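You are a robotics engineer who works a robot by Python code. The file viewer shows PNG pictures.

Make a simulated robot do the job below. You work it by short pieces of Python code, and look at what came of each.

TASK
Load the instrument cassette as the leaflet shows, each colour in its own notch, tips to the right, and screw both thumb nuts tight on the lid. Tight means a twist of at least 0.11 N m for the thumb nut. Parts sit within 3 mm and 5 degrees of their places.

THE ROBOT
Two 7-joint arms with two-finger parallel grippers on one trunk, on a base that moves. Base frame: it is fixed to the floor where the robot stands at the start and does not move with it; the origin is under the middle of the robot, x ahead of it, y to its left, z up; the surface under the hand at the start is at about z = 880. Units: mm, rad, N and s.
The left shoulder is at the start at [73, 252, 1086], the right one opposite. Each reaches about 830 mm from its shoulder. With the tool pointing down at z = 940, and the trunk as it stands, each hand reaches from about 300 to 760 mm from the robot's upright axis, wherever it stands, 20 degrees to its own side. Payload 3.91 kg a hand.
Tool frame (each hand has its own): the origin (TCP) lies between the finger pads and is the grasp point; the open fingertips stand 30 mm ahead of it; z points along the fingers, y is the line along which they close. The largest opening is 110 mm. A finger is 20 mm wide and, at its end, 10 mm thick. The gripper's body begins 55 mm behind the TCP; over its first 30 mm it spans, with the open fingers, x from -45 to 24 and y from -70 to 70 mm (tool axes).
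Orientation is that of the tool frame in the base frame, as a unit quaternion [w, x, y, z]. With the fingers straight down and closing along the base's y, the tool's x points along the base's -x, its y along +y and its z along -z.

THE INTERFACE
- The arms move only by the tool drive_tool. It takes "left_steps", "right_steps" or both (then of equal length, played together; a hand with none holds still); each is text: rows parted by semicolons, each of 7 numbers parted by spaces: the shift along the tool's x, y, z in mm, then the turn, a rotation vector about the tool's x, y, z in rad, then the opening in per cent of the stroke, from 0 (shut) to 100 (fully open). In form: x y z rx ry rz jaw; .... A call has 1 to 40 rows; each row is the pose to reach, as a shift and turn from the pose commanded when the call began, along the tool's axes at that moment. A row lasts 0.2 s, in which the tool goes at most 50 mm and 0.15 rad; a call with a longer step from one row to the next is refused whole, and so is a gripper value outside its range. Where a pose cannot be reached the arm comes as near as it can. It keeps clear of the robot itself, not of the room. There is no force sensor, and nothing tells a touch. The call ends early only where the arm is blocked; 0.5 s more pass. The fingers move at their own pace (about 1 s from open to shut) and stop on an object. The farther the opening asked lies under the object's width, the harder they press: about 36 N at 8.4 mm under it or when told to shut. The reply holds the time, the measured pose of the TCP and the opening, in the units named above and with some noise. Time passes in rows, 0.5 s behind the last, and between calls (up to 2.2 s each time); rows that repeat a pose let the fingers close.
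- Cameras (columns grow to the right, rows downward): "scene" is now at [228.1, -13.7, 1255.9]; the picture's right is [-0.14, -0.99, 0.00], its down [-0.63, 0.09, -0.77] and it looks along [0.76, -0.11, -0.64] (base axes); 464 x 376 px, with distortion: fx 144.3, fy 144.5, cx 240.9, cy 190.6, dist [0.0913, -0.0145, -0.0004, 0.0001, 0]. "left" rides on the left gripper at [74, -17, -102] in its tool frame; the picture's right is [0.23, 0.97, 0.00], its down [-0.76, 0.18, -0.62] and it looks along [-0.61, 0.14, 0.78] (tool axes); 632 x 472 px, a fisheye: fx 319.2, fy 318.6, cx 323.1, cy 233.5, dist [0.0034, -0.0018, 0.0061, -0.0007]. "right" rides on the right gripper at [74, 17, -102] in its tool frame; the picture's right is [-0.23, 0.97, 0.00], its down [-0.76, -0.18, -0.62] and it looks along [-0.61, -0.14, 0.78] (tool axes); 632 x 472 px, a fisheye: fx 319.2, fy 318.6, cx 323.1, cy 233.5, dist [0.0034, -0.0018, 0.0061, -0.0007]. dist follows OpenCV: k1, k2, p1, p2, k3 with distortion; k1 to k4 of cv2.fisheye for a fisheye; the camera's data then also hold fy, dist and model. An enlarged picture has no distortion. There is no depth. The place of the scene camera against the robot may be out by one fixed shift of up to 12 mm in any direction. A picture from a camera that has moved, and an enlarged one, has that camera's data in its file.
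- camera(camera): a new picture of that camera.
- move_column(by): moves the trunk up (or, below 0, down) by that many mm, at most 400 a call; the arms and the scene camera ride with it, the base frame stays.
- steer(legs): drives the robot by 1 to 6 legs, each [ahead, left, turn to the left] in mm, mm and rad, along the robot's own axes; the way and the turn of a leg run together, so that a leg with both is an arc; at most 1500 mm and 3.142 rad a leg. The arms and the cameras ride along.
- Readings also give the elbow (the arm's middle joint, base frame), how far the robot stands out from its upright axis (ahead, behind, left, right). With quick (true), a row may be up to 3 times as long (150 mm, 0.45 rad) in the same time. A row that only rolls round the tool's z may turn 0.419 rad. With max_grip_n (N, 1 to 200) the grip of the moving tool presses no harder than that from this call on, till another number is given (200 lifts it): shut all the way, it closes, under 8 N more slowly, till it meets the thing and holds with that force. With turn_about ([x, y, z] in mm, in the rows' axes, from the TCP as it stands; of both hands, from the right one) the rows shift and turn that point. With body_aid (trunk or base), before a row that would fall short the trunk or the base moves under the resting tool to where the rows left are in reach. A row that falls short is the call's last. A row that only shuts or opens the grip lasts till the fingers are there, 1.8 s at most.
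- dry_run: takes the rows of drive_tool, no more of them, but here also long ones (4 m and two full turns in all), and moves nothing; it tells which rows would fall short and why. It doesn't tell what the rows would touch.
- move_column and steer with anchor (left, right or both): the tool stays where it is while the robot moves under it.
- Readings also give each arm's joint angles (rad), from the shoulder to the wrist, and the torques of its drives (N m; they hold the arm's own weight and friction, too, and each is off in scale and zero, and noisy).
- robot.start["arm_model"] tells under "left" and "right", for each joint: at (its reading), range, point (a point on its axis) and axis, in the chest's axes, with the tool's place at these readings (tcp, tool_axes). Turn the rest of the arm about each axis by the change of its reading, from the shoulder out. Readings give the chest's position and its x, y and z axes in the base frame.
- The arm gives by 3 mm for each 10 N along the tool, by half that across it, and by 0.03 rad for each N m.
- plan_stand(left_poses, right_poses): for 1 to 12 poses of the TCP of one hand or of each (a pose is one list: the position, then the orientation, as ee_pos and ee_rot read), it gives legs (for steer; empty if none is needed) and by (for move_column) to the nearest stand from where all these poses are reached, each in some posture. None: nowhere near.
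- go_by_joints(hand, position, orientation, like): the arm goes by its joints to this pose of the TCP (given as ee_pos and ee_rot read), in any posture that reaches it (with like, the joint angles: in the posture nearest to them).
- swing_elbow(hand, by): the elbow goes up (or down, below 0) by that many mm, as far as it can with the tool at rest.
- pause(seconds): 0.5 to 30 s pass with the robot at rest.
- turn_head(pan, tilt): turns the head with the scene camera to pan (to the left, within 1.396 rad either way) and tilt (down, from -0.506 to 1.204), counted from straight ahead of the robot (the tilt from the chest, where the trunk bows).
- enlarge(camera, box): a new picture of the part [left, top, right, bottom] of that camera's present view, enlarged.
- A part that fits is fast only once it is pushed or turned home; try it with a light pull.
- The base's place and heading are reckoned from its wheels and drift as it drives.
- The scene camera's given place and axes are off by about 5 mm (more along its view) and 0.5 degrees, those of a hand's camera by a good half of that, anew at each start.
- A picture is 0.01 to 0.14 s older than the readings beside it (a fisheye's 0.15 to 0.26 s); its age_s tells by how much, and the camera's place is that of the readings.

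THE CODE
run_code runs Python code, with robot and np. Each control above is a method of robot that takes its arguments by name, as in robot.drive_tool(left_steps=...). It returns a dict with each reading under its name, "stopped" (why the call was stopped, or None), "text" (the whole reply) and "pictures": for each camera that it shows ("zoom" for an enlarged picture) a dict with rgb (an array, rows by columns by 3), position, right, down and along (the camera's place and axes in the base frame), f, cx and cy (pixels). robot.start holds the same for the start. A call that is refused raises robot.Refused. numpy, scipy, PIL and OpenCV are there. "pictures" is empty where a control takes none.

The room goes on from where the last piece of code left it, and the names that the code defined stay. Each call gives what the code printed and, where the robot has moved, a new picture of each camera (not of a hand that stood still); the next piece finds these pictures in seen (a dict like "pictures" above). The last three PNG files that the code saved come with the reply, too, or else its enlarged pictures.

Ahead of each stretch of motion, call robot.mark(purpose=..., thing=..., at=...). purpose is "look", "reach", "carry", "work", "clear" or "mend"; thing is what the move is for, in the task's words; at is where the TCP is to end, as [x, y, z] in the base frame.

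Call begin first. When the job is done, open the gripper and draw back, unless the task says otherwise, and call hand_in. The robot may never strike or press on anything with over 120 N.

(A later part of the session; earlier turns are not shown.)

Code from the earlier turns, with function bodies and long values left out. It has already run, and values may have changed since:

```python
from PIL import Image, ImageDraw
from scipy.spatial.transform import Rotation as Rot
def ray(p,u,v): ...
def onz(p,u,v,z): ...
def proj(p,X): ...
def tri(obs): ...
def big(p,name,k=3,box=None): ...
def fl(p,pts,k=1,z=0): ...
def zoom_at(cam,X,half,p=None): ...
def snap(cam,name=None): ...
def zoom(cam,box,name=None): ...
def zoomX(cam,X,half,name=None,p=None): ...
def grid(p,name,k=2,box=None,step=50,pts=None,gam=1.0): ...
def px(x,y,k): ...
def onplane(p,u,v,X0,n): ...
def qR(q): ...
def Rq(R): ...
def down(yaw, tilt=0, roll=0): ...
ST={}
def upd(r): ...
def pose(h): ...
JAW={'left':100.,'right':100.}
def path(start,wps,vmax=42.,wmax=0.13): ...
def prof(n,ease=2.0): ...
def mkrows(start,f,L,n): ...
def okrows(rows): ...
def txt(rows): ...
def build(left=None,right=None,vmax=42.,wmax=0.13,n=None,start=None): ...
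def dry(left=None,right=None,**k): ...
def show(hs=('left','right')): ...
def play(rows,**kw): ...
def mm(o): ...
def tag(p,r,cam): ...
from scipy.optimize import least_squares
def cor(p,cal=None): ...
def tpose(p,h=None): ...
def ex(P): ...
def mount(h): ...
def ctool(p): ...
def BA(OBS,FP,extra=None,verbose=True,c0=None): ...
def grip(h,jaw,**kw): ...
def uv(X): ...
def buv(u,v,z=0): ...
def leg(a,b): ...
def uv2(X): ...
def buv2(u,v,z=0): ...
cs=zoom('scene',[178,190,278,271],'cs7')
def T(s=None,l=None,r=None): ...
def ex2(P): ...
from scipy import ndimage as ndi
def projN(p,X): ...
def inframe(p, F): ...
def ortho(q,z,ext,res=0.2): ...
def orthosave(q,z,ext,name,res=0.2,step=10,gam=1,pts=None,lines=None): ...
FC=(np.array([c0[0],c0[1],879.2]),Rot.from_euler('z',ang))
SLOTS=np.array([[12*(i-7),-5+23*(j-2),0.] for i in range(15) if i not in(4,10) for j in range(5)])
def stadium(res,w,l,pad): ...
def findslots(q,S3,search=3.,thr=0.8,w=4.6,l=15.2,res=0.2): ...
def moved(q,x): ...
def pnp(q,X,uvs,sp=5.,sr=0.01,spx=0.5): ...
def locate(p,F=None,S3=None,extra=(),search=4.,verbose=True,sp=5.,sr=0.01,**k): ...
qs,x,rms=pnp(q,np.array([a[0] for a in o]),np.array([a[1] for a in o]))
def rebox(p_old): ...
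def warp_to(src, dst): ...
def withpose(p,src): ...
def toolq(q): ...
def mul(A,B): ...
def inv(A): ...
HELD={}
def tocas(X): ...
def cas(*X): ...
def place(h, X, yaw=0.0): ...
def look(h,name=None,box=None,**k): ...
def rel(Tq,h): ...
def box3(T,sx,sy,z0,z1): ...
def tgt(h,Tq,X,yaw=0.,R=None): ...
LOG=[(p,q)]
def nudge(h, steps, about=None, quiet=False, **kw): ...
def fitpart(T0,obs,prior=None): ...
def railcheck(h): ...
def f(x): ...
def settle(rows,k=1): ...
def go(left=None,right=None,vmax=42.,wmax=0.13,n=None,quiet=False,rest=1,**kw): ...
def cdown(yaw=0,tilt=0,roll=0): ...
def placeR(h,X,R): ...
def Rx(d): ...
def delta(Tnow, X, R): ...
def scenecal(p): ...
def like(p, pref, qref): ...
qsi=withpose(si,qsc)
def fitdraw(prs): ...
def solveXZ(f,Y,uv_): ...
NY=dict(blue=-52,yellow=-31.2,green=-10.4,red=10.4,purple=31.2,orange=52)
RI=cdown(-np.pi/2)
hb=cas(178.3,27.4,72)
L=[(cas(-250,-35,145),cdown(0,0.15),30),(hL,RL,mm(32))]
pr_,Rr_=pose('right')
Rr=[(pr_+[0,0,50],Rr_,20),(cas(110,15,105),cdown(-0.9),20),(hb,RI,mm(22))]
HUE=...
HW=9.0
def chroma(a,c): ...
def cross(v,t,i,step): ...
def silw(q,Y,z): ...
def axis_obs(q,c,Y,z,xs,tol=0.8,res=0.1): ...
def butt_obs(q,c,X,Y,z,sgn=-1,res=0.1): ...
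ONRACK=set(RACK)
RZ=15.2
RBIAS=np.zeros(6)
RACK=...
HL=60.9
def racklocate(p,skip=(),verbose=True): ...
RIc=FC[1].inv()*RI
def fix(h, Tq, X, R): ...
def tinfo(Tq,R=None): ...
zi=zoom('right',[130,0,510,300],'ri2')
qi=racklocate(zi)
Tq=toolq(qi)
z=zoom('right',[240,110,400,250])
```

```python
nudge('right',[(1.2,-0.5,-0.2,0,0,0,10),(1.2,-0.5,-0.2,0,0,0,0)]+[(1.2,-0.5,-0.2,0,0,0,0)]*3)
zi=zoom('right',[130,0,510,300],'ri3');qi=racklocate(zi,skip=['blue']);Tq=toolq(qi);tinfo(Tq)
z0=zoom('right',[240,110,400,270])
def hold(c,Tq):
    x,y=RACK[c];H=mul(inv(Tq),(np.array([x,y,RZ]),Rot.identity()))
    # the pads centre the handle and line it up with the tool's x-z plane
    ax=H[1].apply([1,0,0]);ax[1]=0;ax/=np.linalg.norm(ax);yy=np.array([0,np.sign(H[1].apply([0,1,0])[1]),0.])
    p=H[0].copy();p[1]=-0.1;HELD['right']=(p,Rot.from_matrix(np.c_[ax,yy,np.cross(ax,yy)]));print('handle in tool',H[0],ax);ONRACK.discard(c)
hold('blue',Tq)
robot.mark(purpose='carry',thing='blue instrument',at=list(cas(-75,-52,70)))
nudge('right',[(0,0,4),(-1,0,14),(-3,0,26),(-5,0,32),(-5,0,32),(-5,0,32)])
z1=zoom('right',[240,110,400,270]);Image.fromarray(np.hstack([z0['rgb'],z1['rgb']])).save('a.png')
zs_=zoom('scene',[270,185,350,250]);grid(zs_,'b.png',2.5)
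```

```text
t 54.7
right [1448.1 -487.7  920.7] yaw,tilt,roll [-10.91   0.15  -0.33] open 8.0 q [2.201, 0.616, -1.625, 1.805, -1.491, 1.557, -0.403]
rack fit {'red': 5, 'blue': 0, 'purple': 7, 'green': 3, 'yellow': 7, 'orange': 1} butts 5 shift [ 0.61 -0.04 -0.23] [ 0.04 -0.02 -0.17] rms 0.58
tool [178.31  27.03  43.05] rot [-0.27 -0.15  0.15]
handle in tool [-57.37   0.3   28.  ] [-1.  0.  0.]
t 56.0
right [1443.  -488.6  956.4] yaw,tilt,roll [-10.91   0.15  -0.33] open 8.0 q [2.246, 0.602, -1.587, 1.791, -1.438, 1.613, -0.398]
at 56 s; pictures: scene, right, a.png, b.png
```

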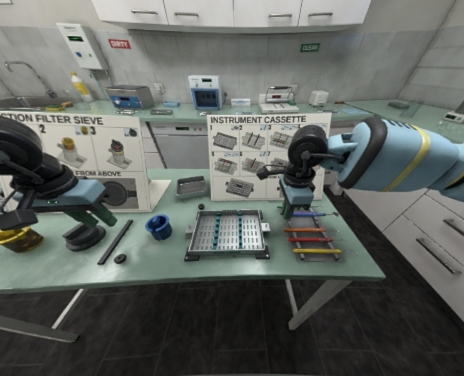

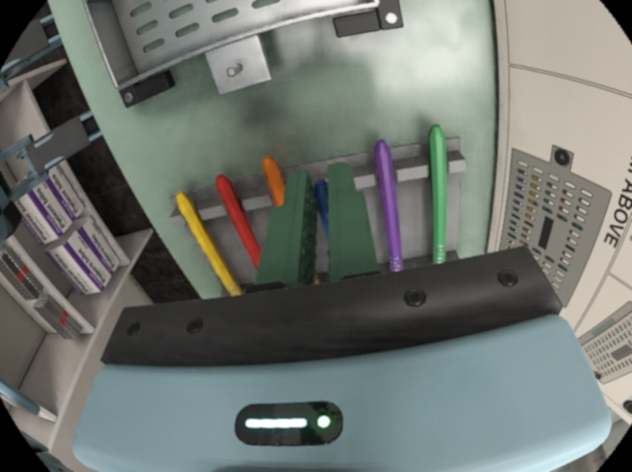

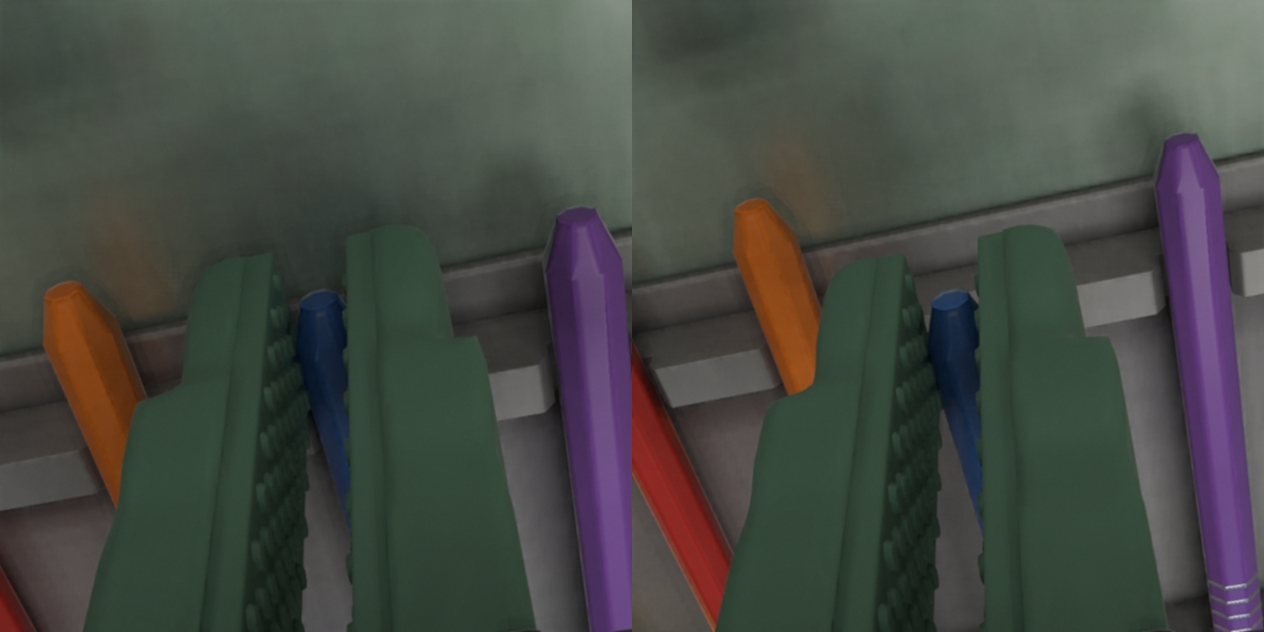

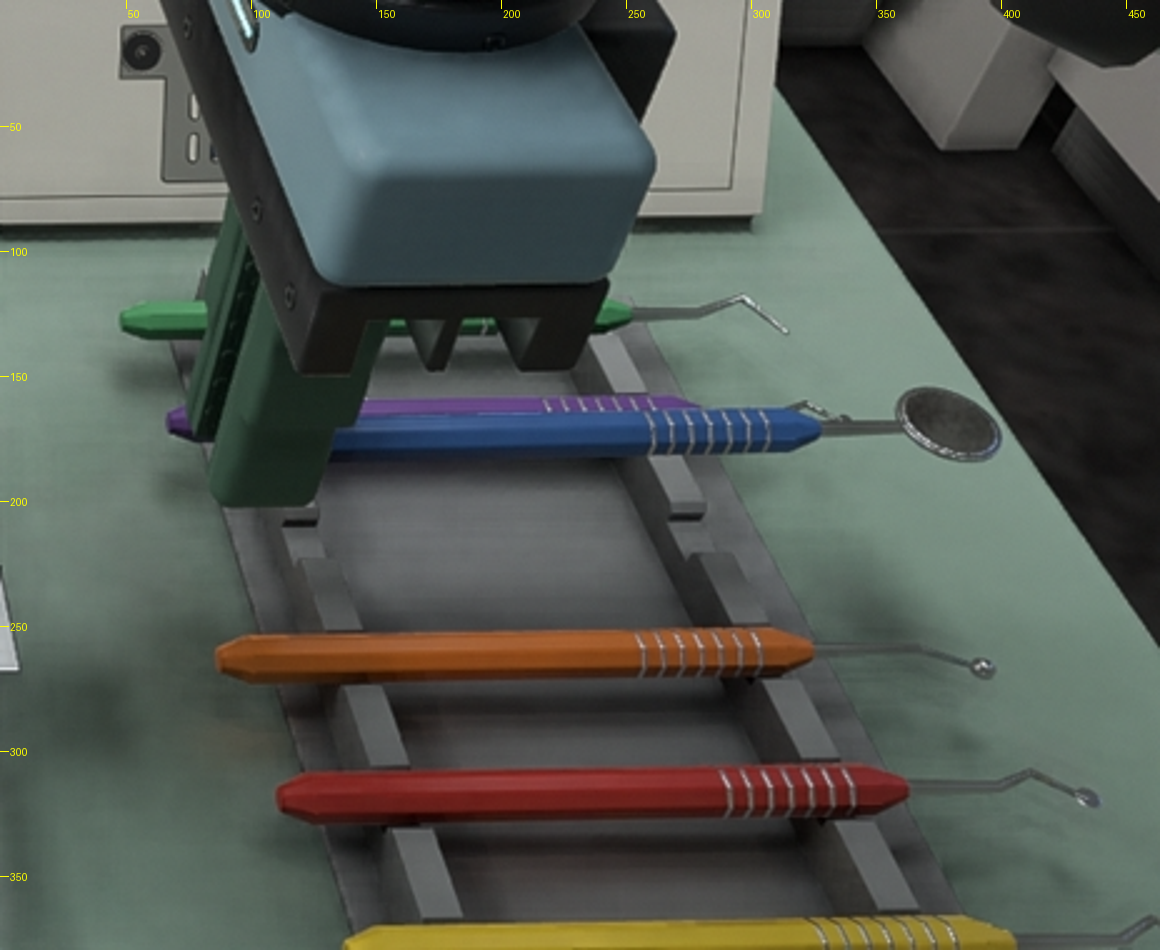

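```python
I3=Rot.identity()
pT,RT=placeR('right',[-18,-51.4,34],I3);pr_,Rr_=pose('right')
go(right=[(pr_+0.25*(pT-pr_)*[1,1,0]+[0,0,16],RT,0),(pr_+0.8*(pT-pr_)*[1,1,0]+[0,0,14],RT,0),(pT,RT,0,28)],rest=2)
p,q,Tq=look('right');LOG.append((p,q));Th=mul(Tq,HELD['right']);print(rel(Tq,'right'));tinfo(Tq)
orthosave(q,17.6,(-100,0,-80,80),'a.png',res=0.14,gam=0.7,pts=[(-36,y+0.37) for y in(-51.85,-31.1,-10.37,10.37,31.1,51.85)])
def slook(verbose=True):
    sc=zoom('scene',[192,198,270,261]);q=like(sc,cs,qs)
    o=findslots(q,SLOTS,3,thr=0.85);q,x,rms=pnp(q,np.array([a[0] for a in o]),np.array([a[1] for a in o]),1.5,0.004)
    if verbose:print('scene',len(o),x[:3],round(rms,2))
    return q
q2=slook();orthosave(q2,Th[0][2],(-105,105,-90,75),'b.png',res=0.17,gam=0.8,pts=[Th[0]+Th[1].apply([s,0,0]) for s in(-HL,-30,0,30,HL)])
```

```text
t 58.3 rows 11
right [1184.2 -508.3  938.7] yaw,tilt,roll [-11.48  -0.02   0.23] open 8.0 q [2.257, -0.065, -1.613, 1.518, -1.421, 1.527, -0.003]
right n 22 rms px 0.22 shift [0.16 1.4  0.43] rot [-0.03 -0.35 -0.28]
(array([-17.28, -43.  ,  31.9 ]), array([ 0.19, -0.29, -0.43]))
tool [-74.87 -42.56  59.45] rot [ 0.19 -0.45 -0.43]
scene 33 [ 0.21 -0.12  0.17] 0.05
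at 58 s; pictures: scene, right, a.png, b.png
```

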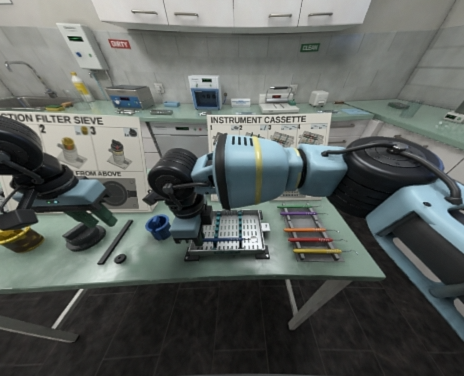

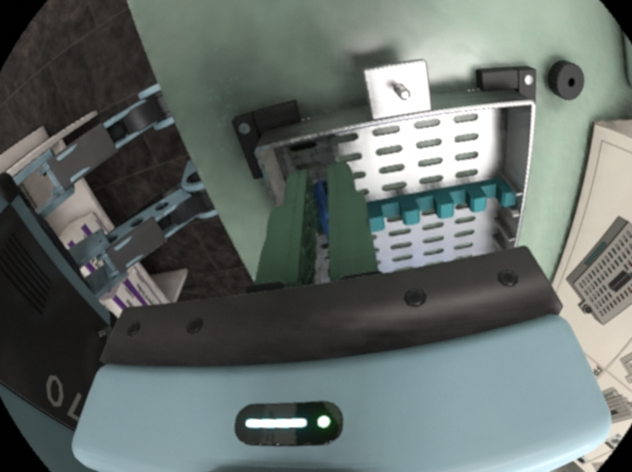

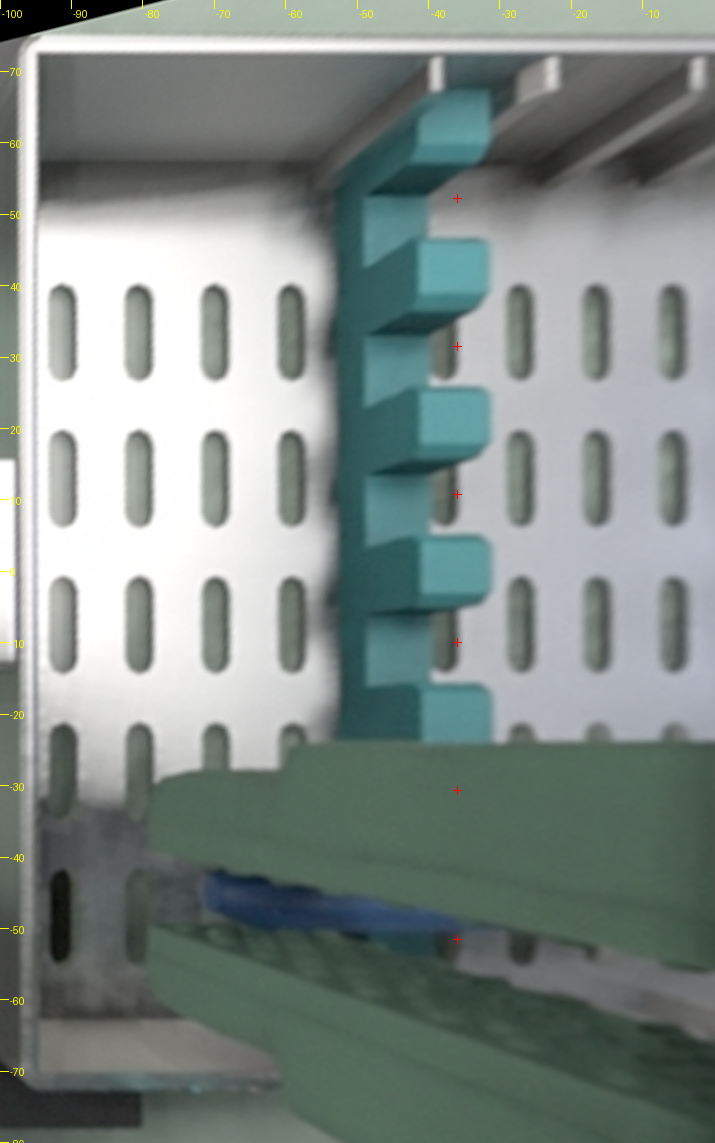

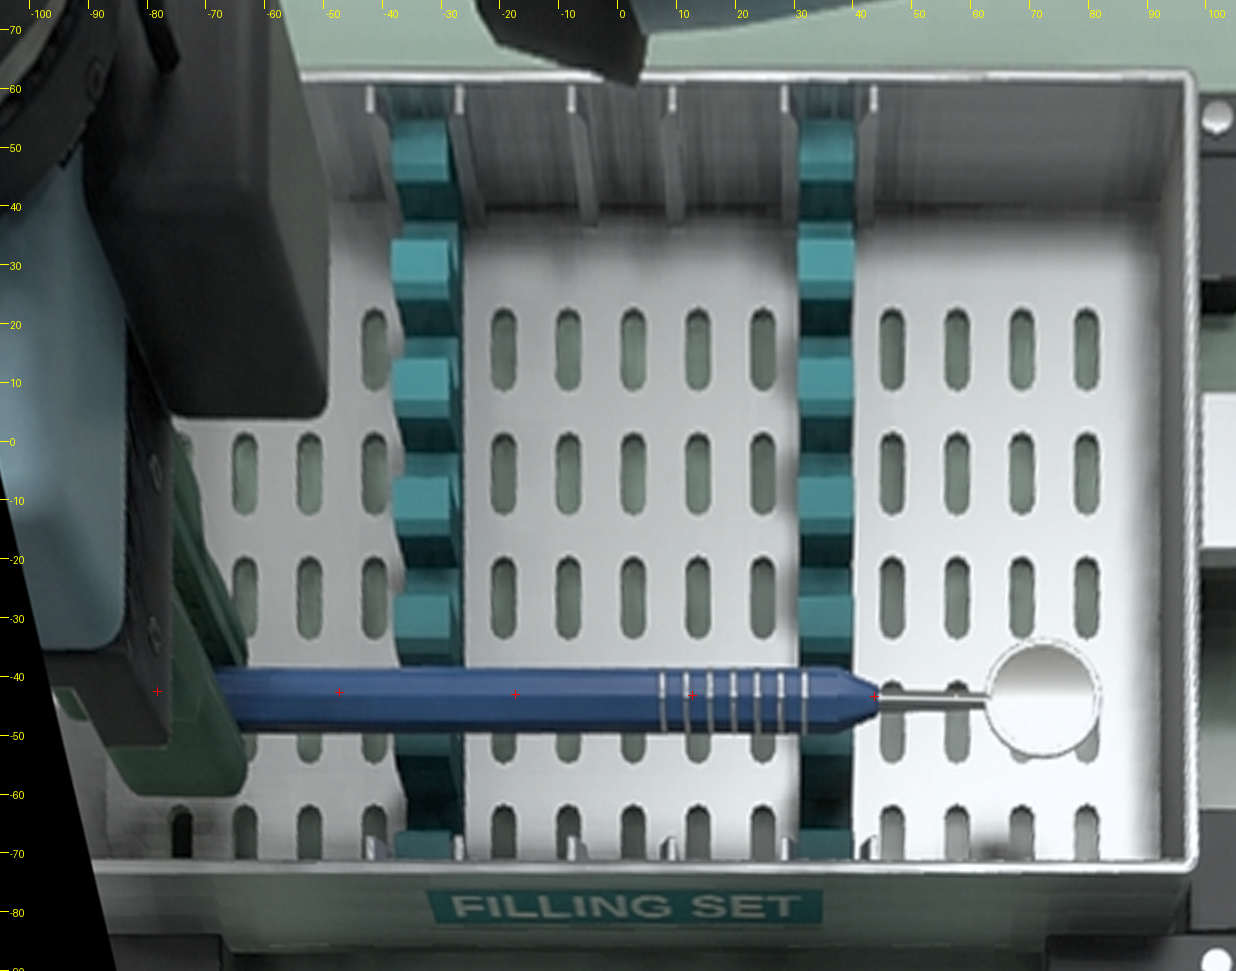

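```python
print(ST.keys());print({k:ST[k] for k in('stopped','right_elbow','chest position','chest axes','robot x, y, heading','trunk travel left (down, up)')})
print(tocas(pose('right')[0]),tocas(pT),toolq(inframe(cor(p),FC))[0])
dry(right=[(*tgt('right',Tq,[-18,-51.4,30]),0,6),(*tgt('right',Tq,[-18,-51.4,15]),0,6)])
```

```text
dict_keys(['stopped', 'time', 'left_ee_pos', 'left_ee_rot', 'left_opening', 'left_joint angles', 'left_joint torques', 'left_elbow', 'right_ee_pos', 'right_ee_rot', 'right_opening', 'right_joint angles', 'right_joint torques', 'right_elbow', 'trunk travel left (down, up)', 'robot x, y, heading', 'stands out', 'chest position', 'chest axes', 'head pan, tilt', 'arm_model', "left joints allow a turn about the tool's z of", "right joints allow a turn about the tool's z of", 'cut short'])
{'stopped': None, 'right_elbow': [1477.2, -599.8, 1136.2], 'chest position': [1211.7, -895.4, 1100.1], 'chest axes': [[0.1803, 0.8421, -0.5084], [-0.9778, 0.2093, -0.0001], [0.1064, 0.4971, 0.8611]], 'robot x, y, heading': [1201.7, -949.1, 1.356], 'trunk travel left (down, up)': [-351.0, 163.0]}
[-76.32 -46.09  59.5 ] [-75.44 -51.3   61.84] [-75.55 -43.54  58.56]
5 rows: every row is in reach
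at 58 s; pictures: scene
```

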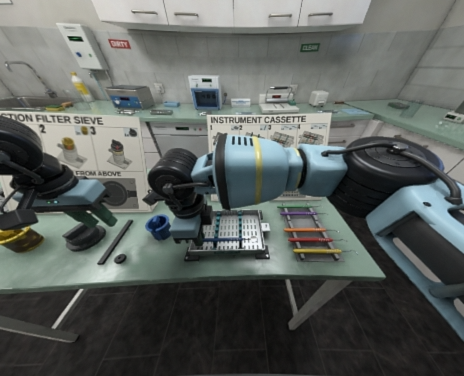

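```python
def play(rows,**kw):
    global LAST
    r=robot.drive_tool(**{h+'_steps':txt(v) for h,v in rows.items()},**kw);upd(r);LAST=r
    for h,v in rows.items(): JAW[h]=float(v[-1][6])
    if r['stopped']: print('STOPPED',r['stopped'])
    for k in r:
        if 'short' in k: print(k,r[k])
    return r
go(right=[(*tgt('right',Tq,[-18,-50.9,30.5]),0,6)],rest=2)
print(LAST['text'])
def inscheck(save=True):
    p,q,Tq=look('right');LOG.append((p,q));Th=mul(Tq,HELD['right']);print('handle',*rel(Tq,'right'),'reading',tocas(pose('right')[0]),'seen',Tq[0])
    return p,q,Tq,Th
p,q,Tq,Th=inscheck()
```

```text
t 59.4 rows 5
right [1182.1 -517.3  939.4] yaw,tilt,roll [-10.91  -0.02   0.23] open 8.0 q [2.257, -0.065, -1.611, 1.55, -1.421, 1.525, 0.019]
time: 59.4
left_ee_pos: [953.0, -428.8, 978.9]
left_ee_rot: [0.038, -0.645, 0.762, 0.029]
left_opening: 32.9
left_joint angles: [2.238, 1.215, -1.477, 2.039, -1.499, 1.679, -2.267]
left_joint torques: [9.15, -1.46, 6.23, -1.35, 0.03, -0.1, -0.04]
left_elbow: [705.1, -623.5, 1110.3]
right_ee_pos: [1182.1, -517.3, 939.4]
right_ee_rot: [0.0, 0.095, 0.995, 0.002]
right_opening: 8.0
right_joint angles: [2.257, -0.065, -1.611, 1.55, -1.421, 1.525, 0.019]
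right_joint torques: [16.97, 1.95, 8.38, -1.5, -0.01, 0.12, -0.03]
right_elbow: [1477.8, -599.2, 1137.4]
right joints allow a turn about the tool's z of: [3.142, -2.967]
trunk travel left (down, up): [-351.0, 163.0]
robot x, y, heading: [1201.7, -949.1, 1.356]
stands out: [497.0, 306.0, 623.0, 310.0]
chest position: [1211.8, -895.3, 1100.1]
chest axes: [[0.1803, 0.842, -0.5084], [-0.9778, 0.2093, 0.0], [0.1064, 0.4971, 0.8611]]
head pan, tilt: [-0.002, 0.698]
right n 25 rms px 0.30 shift [-0.37  1.56 -0.85] rot [ 0.09 -0.54 -0.23]
handle [-18.83 -52.57  30.98] [ 0.25 -0.37  0.09] reading [-76.62 -55.33  60.2 ] seen [-76.45 -52.69  58.46]
at 59 s; pictures: scene, right, 196_zoom.png
```

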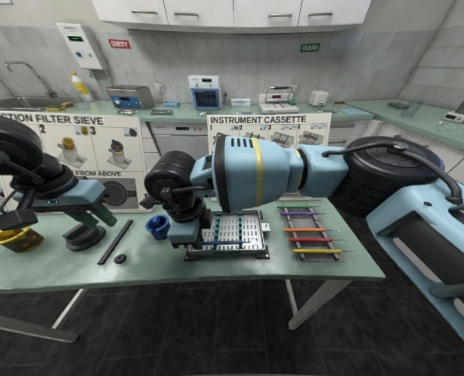

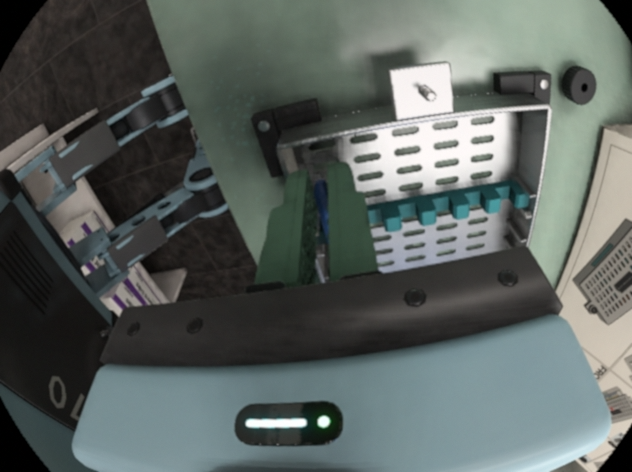

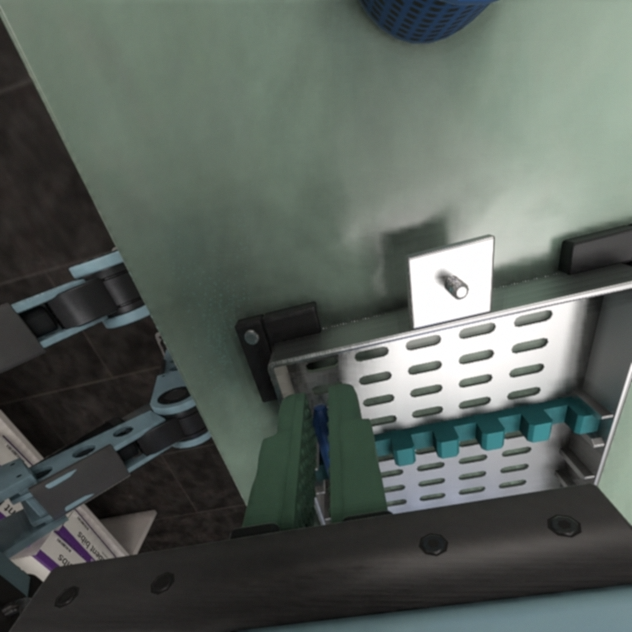

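```python
a=(0.8,1.5,-1.5,-0.25,0.37,0);b=(0.8,1.4,-8,-0.25,0.37,0)
nudge('right',[a,(0.8,1.5,-4.5,-0.25,0.37,0),b,b,b],about=HELD['right'][0])
p,q,Tq,Th=inscheck()
q2=slook();orthosave(q2,Th[0][2],(-105,105,-90,0),'b.png',res=0.17,gam=0.8,pts=[Th[0]+Th[1].apply([s,0,0]) for s in(-HL,-30,0,30,HL)])
print([a[0][:2] for a in axis_obs(q2,'blue',Th[0][1],Th[0][2],[-55,-20,-10,0],tol=1.2)],butt_obs(q2,'blue',Th[0][0]+HL,Th[0][1],Th[0][2],1))
```

```text
t 60.5
right [1182.5 -516.4  929.3] yaw,tilt,roll [-10.91  -0.55  -0.28] open 8.0 q [2.239, -0.059, -1.618, 1.553, -1.429, 1.51, 0.016]
right n 22 rms px 0.29 shift [-0.33  1.6  -0.61] rot [-0.02 -0.49 -0.24]
handle [-18.57 -52.1   21.9 ] [-0.3   0.24  0.07] reading [-76.4  -54.37  50.1 ] seen [-75.9  -51.93  49.98]
scene 33 [ 0.13 -0.27  0.06] 0.06
[array([-20.  , -52.35])] 43.10889158546063
at 61 s; pictures: scene, right, b.png
```

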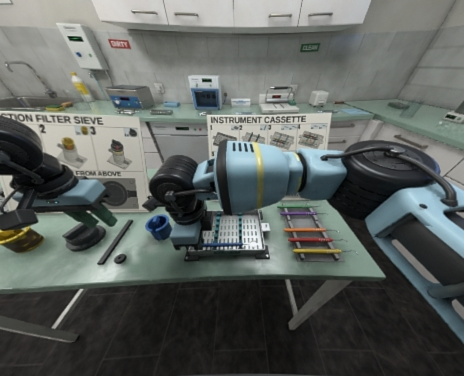

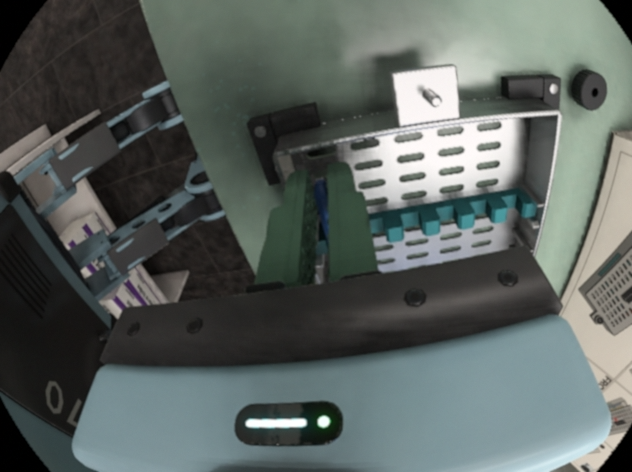

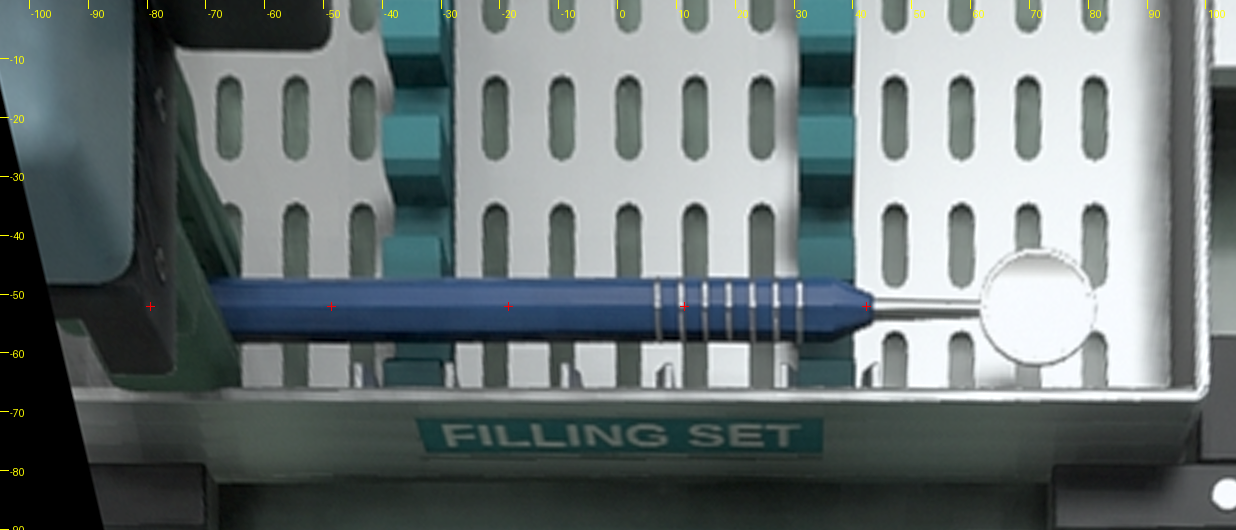

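```python
b=(0,0.8,-6.6,0.3,0,0)
nudge('right',[(0,0.7,-3,0.15,0,0),b,b,b],about=HELD['right'][0])
p,q,Tq,Th=inscheck()
ok=abs(Th[0][1]+51.5)<0.9 and Th[0][2]<16.8
if ok:
    robot.mark(purpose='clear',thing='blue instrument',at=list(cas(-75,-50,90)))
    nudge('right',[(0,0.5,0,0,0,0,mm(12))]*3)
    q2=slook();orthosave(q2,11.5,(-105,105,-90,0),'b.png',res=0.17,gam=0.8,pts=[(-18+s,-51.5) for s in(-HL,-30,0,30,HL)])
    z=zoom('right',[240,110,400,270]);grid(z,'a.png',1.3,gam=0.6)
```

```text
t 61.4
right [1182.5 -517.3  923.1] yaw,tilt,roll [-11.02  -0.48   0.18] open 8.0 q [2.231, -0.059, -1.63, 1.559, -1.447, 1.497, 0.021]
right n 21 rms px 0.35 shift [ 0.22  2.52 -0.58] rot [ 0.11 -0.4  -0.13]
handle [-18.79 -51.65  15.05] [0.21 0.25 0.14] reading [-76.22 -55.25  43.9 ] seen [-76.11 -51.79  43.14]
t 62.6
right [1182.7 -515.5  922.7] yaw,tilt,roll [-11.02  -0.48   0.18] open 11.9 q [2.232, -0.059, -1.628, 1.555, -1.445, 1.499, 0.017]
scene 39 [ 0.18  0.1  -0.01] 0.06
at 63 s; pictures: scene, right, b.png, a.png
```

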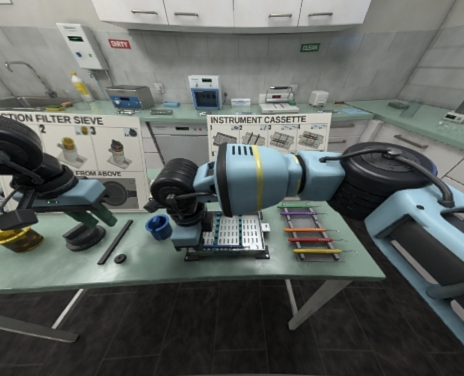

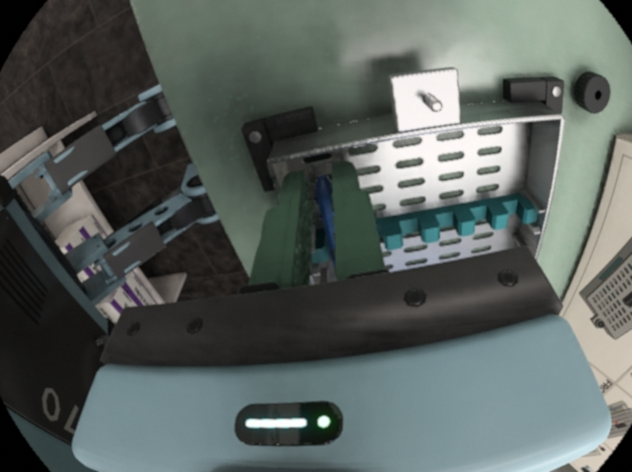

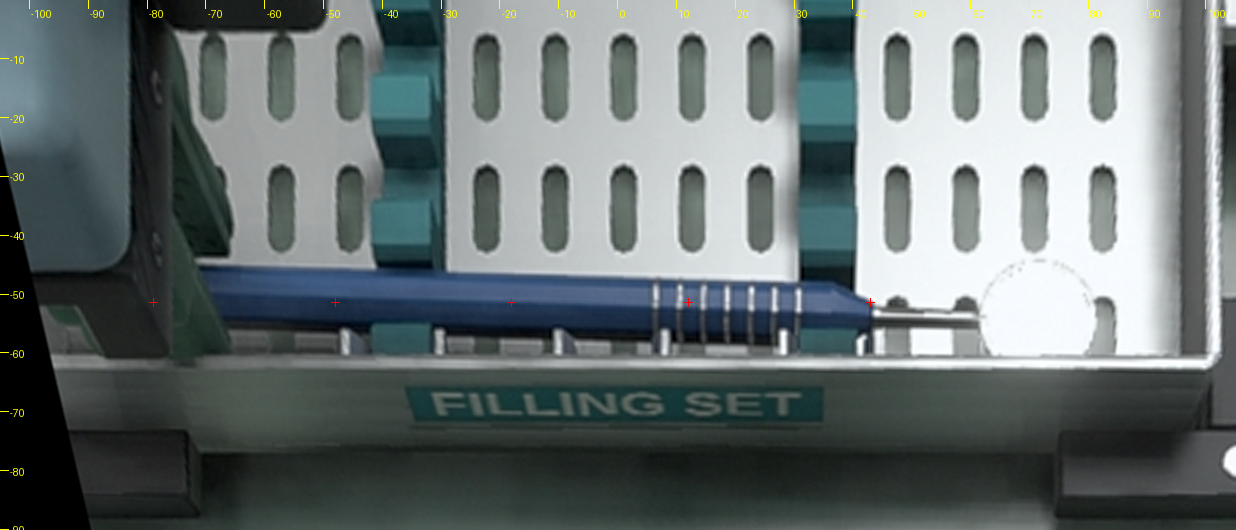

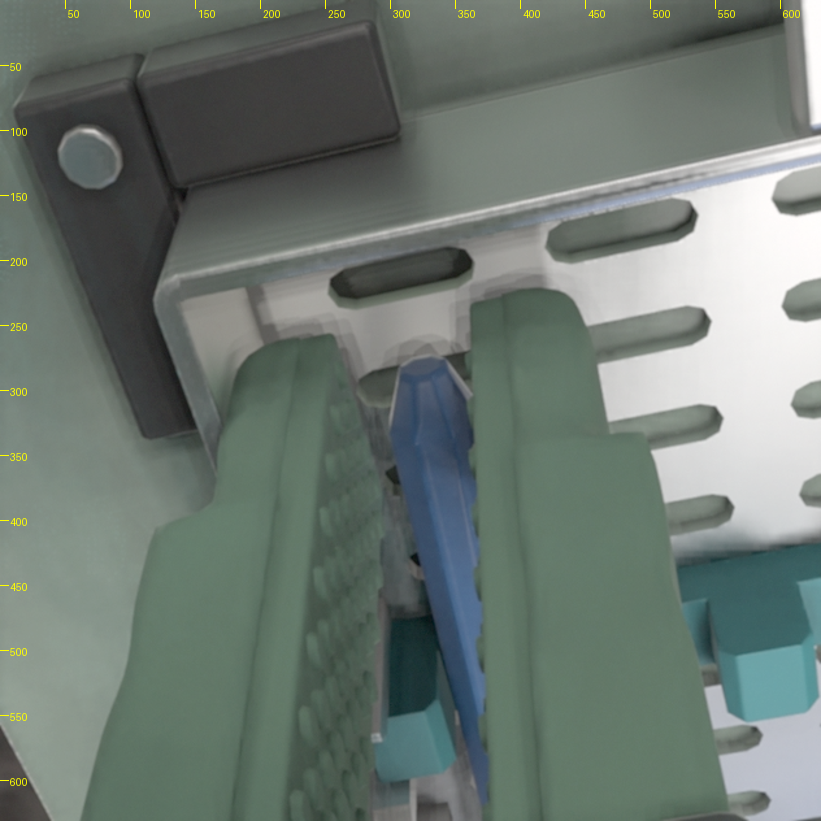

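```python
r=robot.pause(seconds=0.5);upd(r)
p,q,Tq,Th=inscheck()
q2=slook();orthosave(q2,10,(-105,105,-90,0),'b.png',res=0.17,gam=0.8,pts=[(-18+s,-51.5) for s in(-HL,-30,0,30,HL)])
z=zoom('right',[240,110,400,270]);grid(z,'a.png',1.3,gam=0.6)
orthosave(withpose(zoom('right',[350,130,560,290]),q),5,(-60,-20,-40,70),'c.png',res=0.1,gam=0.7,step=5)
```

```text
right n 20 rms px 0.19 shift [-0.34  1.13 -0.85] rot [ 0.07 -0.36 -0.24]
handle [-18.69 -50.    15.75] [0.25 0.34 0.19] reading [-76.38 -53.45  43.4 ] seen [-75.96 -50.22  43.94]
scene 39 [ 0.17  0.09 -0.01] 0.05
at 63 s; pictures: scene, b.png, a.png, c.png
```

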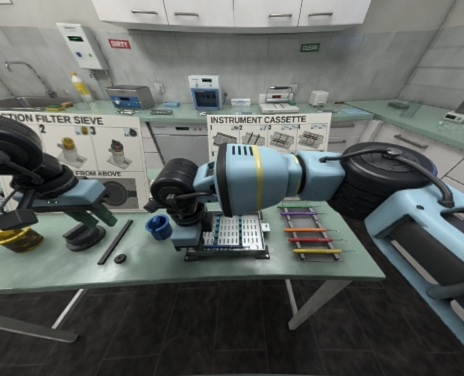

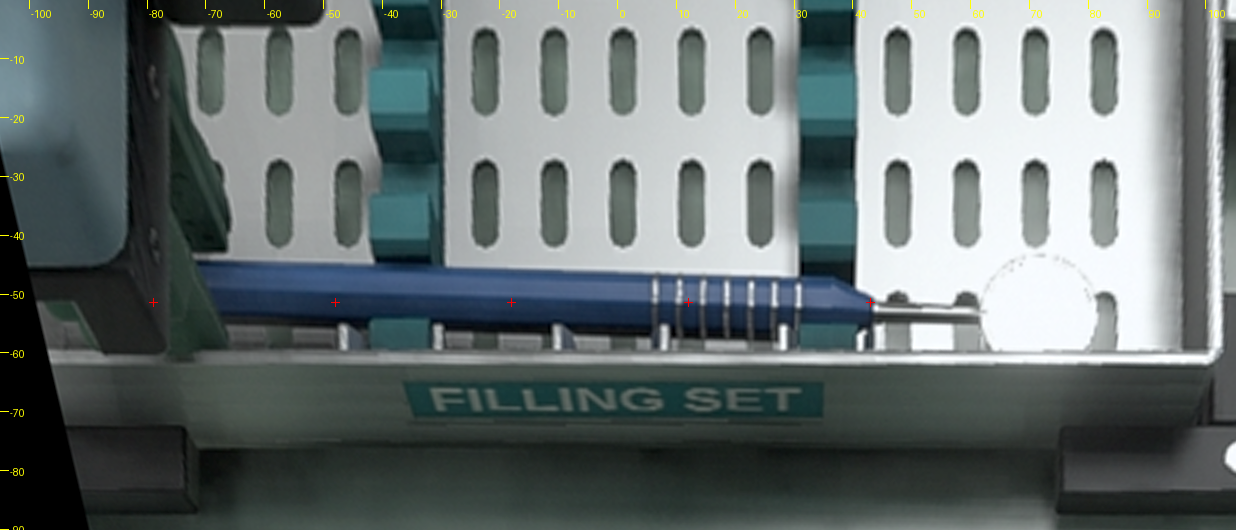

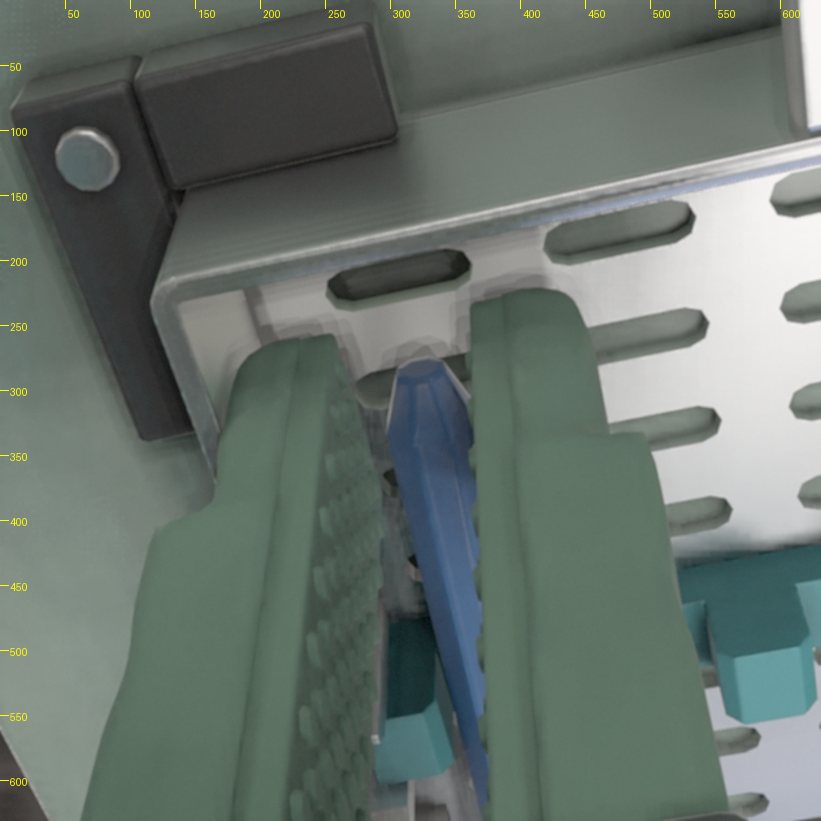

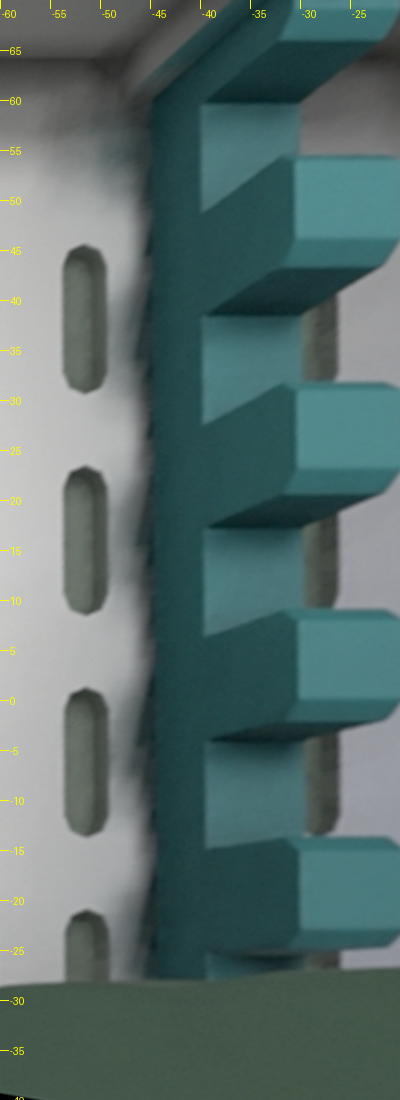

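```python
SEAT=10.9
def to_rack(c,dx,side=0):
    x,y=RACK[c];pr_,Rr_=pose('right');hb=cas(x+dx,y,62)
    robot.mark(purpose='reach',thing=c+' instrument',at=list(hb))
    j=JAW['right']
    go(right=[(pr_+[0,0,12]+cas(0,side,0)-FC[0],Rr_,j,14),(pr_+[0,0,30]+cas(0,side,0)-FC[0],Rr_,j,24),(pr_+0.25*(hb-pr_)*[1,1,0]+[0,0,46],RI,mm(16)),(pr_+0.8*(hb-pr_)*[1,1,0]+[0,0,42],RI,mm(20)),(hb,RI,mm(20),30)],rest=2)
    zi=zoom('right',[130,0,510,300]);qi=racklocate(zi);Tq=toolq(qi);tinfo(Tq);print('reading',tocas(pose('right')[0]))
    q2=slook();orthosave(q2,SEAT,(-105,105,-80,75),'b.png',res=0.17,gam=0.8,pts=[(-18+s,NY[k]) for s in(-HL,0,HL) for k in NY if k not in ONRACK])
    return qi,Tq,q2
NY=dict(blue=-51.6,yellow=-30.9,green=-10.15,red=10.6,purple=31.3,orange=52.05)
qi,Tq,q2=to_rack('yellow',10)
def report(q2):
    for c in NY:
        if c in ONRACK:continue
        o=axis_obs(q2,c,NY[c],SEAT,[-66,-58,-50,-22,-15,-8,0],tol=1.3);b0=butt_obs(q2,c,-18-HL,NY[c]+0.5,SEAT);b1=butt_obs(q2,c,-18+HL,NY[c],SEAT,1)
        print(c,'dY',[(a[0][0],round(a[0][1]-NY[c],1)) for a in o],'ends',b0,b1)
report(q2)
```

```text
t 66.0 rows 14
right [1495.6 -596.3  942.1] yaw,tilt,roll [-11.14  -0.23  -0.02] open 20.3 q [2.255, 0.939, -1.585, 2.224, -1.433, 1.599, -0.304]
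rack fit {'red': 7, 'purple': 0, 'green': 0, 'yellow': 7, 'orange': 7} butts 3 shift [-0.42  0.6  -0.24] [ 0.01  0.01 -0.03] rms 0.22
tool [246.95 -69.93  62.77] rot [-0.04  0.23  0.24]
reading [246.29 -71.22  62.9 ]
scene 42 [ 0.11  0.01 -0.12] 0.06
blue dY [(np.float64(-50.0), np.float64(1.2)), (np.float64(-22.0), np.float64(0.3)), (np.float64(-15.0), np.float64(0.2)), (np.float64(-8.0), np.float64(0.0))] ends -79.427108560638 43.270003552466086
at 66 s; pictures: scene, right, b.png
```

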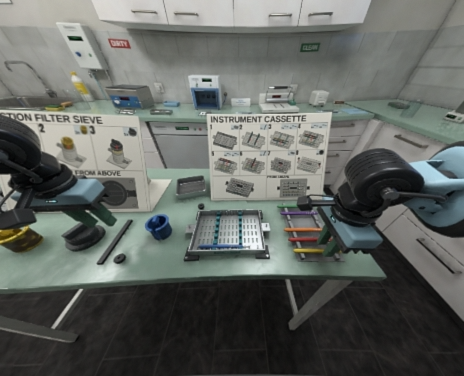

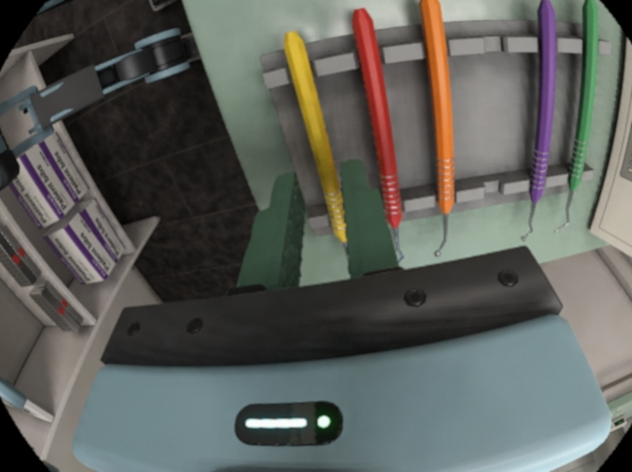

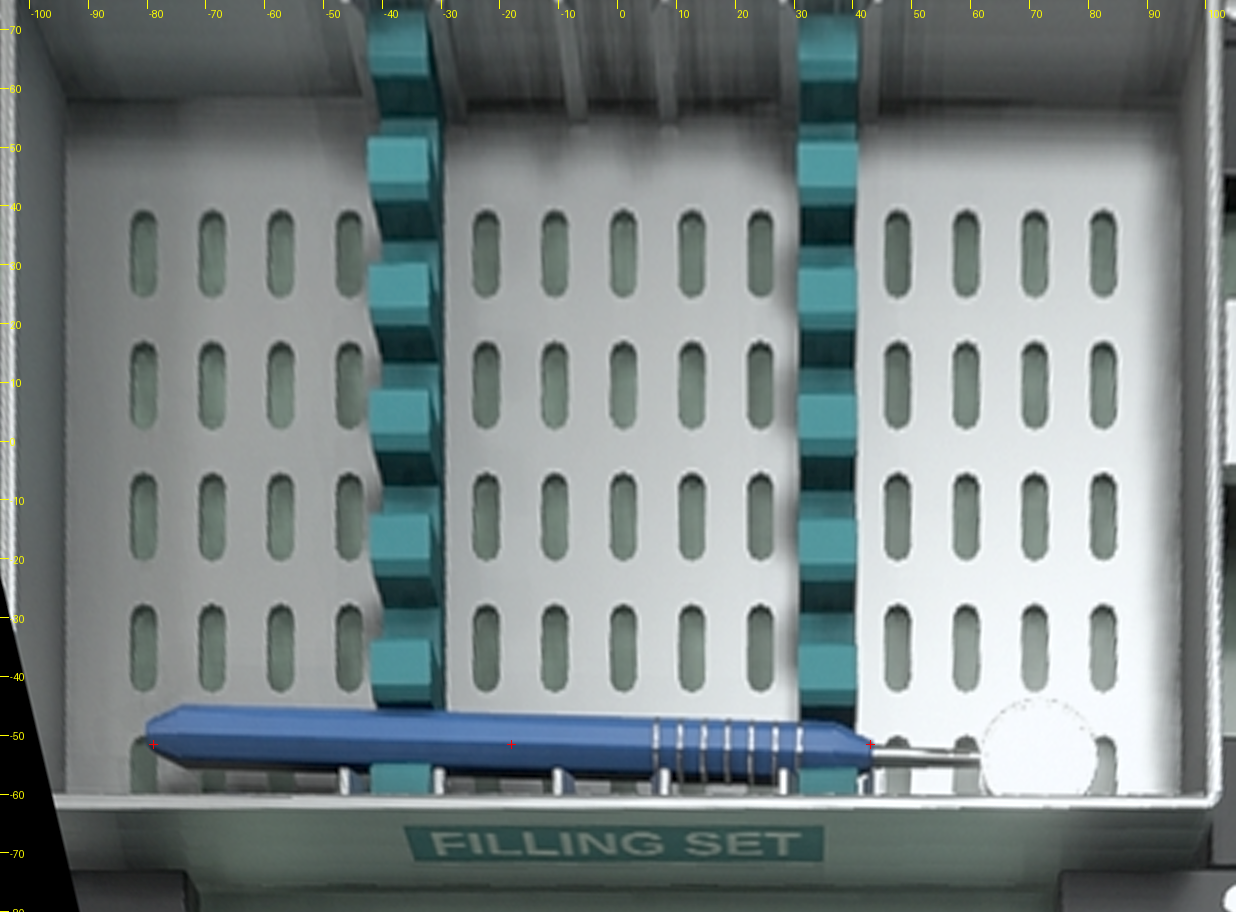

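```python
def teeth(q2,X):
    g=ortho(q2,17.6,(X-3,X+3,-55,60),0.1).astype(np.float32)[...,1].mean(1);y=60-0.1*np.arange(len(g));out=[]
    for c in(-41.5,-20.75,0,20.75,41.5):
        d=-np.gradient(ndi.gaussian_filter1d(g,2));m=(np.abs(y-(c+3.6))<2.2);out.append(y[m][np.argmax(-d[m])]-c)
    return np.array(out)
print('tooth edges',teeth(q2,-36),teeth(q2,36))
NY=dict(blue=-51.85,yellow=-31.1,green=-10.37,red=10.37,purple=31.1,orange=51.85)
def take(c,dx,Tq,z=42.8):
    x,y=RACK[c];robot.mark(purpose='reach',thing=c+' instrument',at=list(cas(x+dx,y,z)))
    T=fix('right',Tq,[x+dx,y,z],RIc)
    rows=build(right=[(*T,mm(17),12)])['right'];last=rows[-1].copy();last[6]=0
    play({'right':np.vstack([rows,[last]*4])});show(['right'])
    zi=zoom('right',[130,0,510,300]);qi=racklocate(zi,skip=[c]);Tq=toolq(qi);tinfo(Tq);hold(c,Tq);return qi
def bring(c,z=27,dy=0):
    pT,RT=placeR('right',[-18,NY[c]+dy,z],Rot.from_euler('z',-0.3,degrees=True));pr_,Rr_=pose('right')
    robot.mark(purpose='carry',thing=c+' instrument',at=list(placeR('right',[-18,NY[c],SEAT],I3)[0]))
    go(right=[(pr_+[0,0,16],Rr_,0,16),(pr_+0.2*(pT-pr_)*[1,1,0]+[0,0,44],RT,0),(pT+0.15*(pr_-pT)*[1,1,0]+[0,0,28],RT,0),(pT+[0,0,8],RT,0,28),(pT,RT,0,10)],rest=2)
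    return inscheck()
qi=take('yellow',10,Tq)
if 7<ST['right_opening']<9.5:
    p,q,Tq,Th=bring('yellow')
    q2=slook();orthosave(q2,Th[0][2],(-105,105,-90,30),'b.png',res=0.17,gam=0.8,pts=[Th[0]+Th[1].apply([s,0,0]) for s in(-HL,-30,0,30,HL)])
    grid(q,'a.png',1.5,gam=0.8,pts=[Th[0]+Th[1].apply([s,0,0]) for s in(-HL,-30,0,30,HL)])
```

```text
tooth edges [3.7  3.85 4.   4.25 4.6 ] [2.9  3.15 3.2  3.45 3.7 ]
right [1495.2 -593.1  921.2] yaw,tilt,roll [-11.36   0.26  -0.32] open 7.8 q [2.213, 0.925, -1.609, 2.215, -1.489, 1.578, -0.297]
rack fit {'red': 7, 'purple': 0, 'green': 0, 'yellow': 0, 'orange': 7} butts 2 shift [ 0.41 -0.93 -0.18] [-0.02 -0.   -0.03] rms 0.24
tool [244.9  -67.23  42.65] rot [-0.25 -0.28  0.03]
handle in tool [ 9.29 -1.05 27.41] [-1.  0.  0.]
t 70.7 rows 13
right [1252.3 -504.9  935.2] yaw,tilt,roll [-11.93   0.24  -0.09] open 7.8 q [2.232, 0.127, -1.6, 1.669, -1.445, 1.552, -0.038]
right n 27 rms px 0.24 shift [-1.15  0.84 -1.46] rot [-0.13 -0.58 -0.34]
handle [-18.07 -26.87  28.82] [-0.09 -0.65 -0.78] reading [-10.22 -29.39  56.  ] seen [ -9.22 -26.85  56.38]
scene 20 [ 0.11 -0.04  0.12] 0.06
at 71 s; pictures: scene, right, b.png, a.png
```

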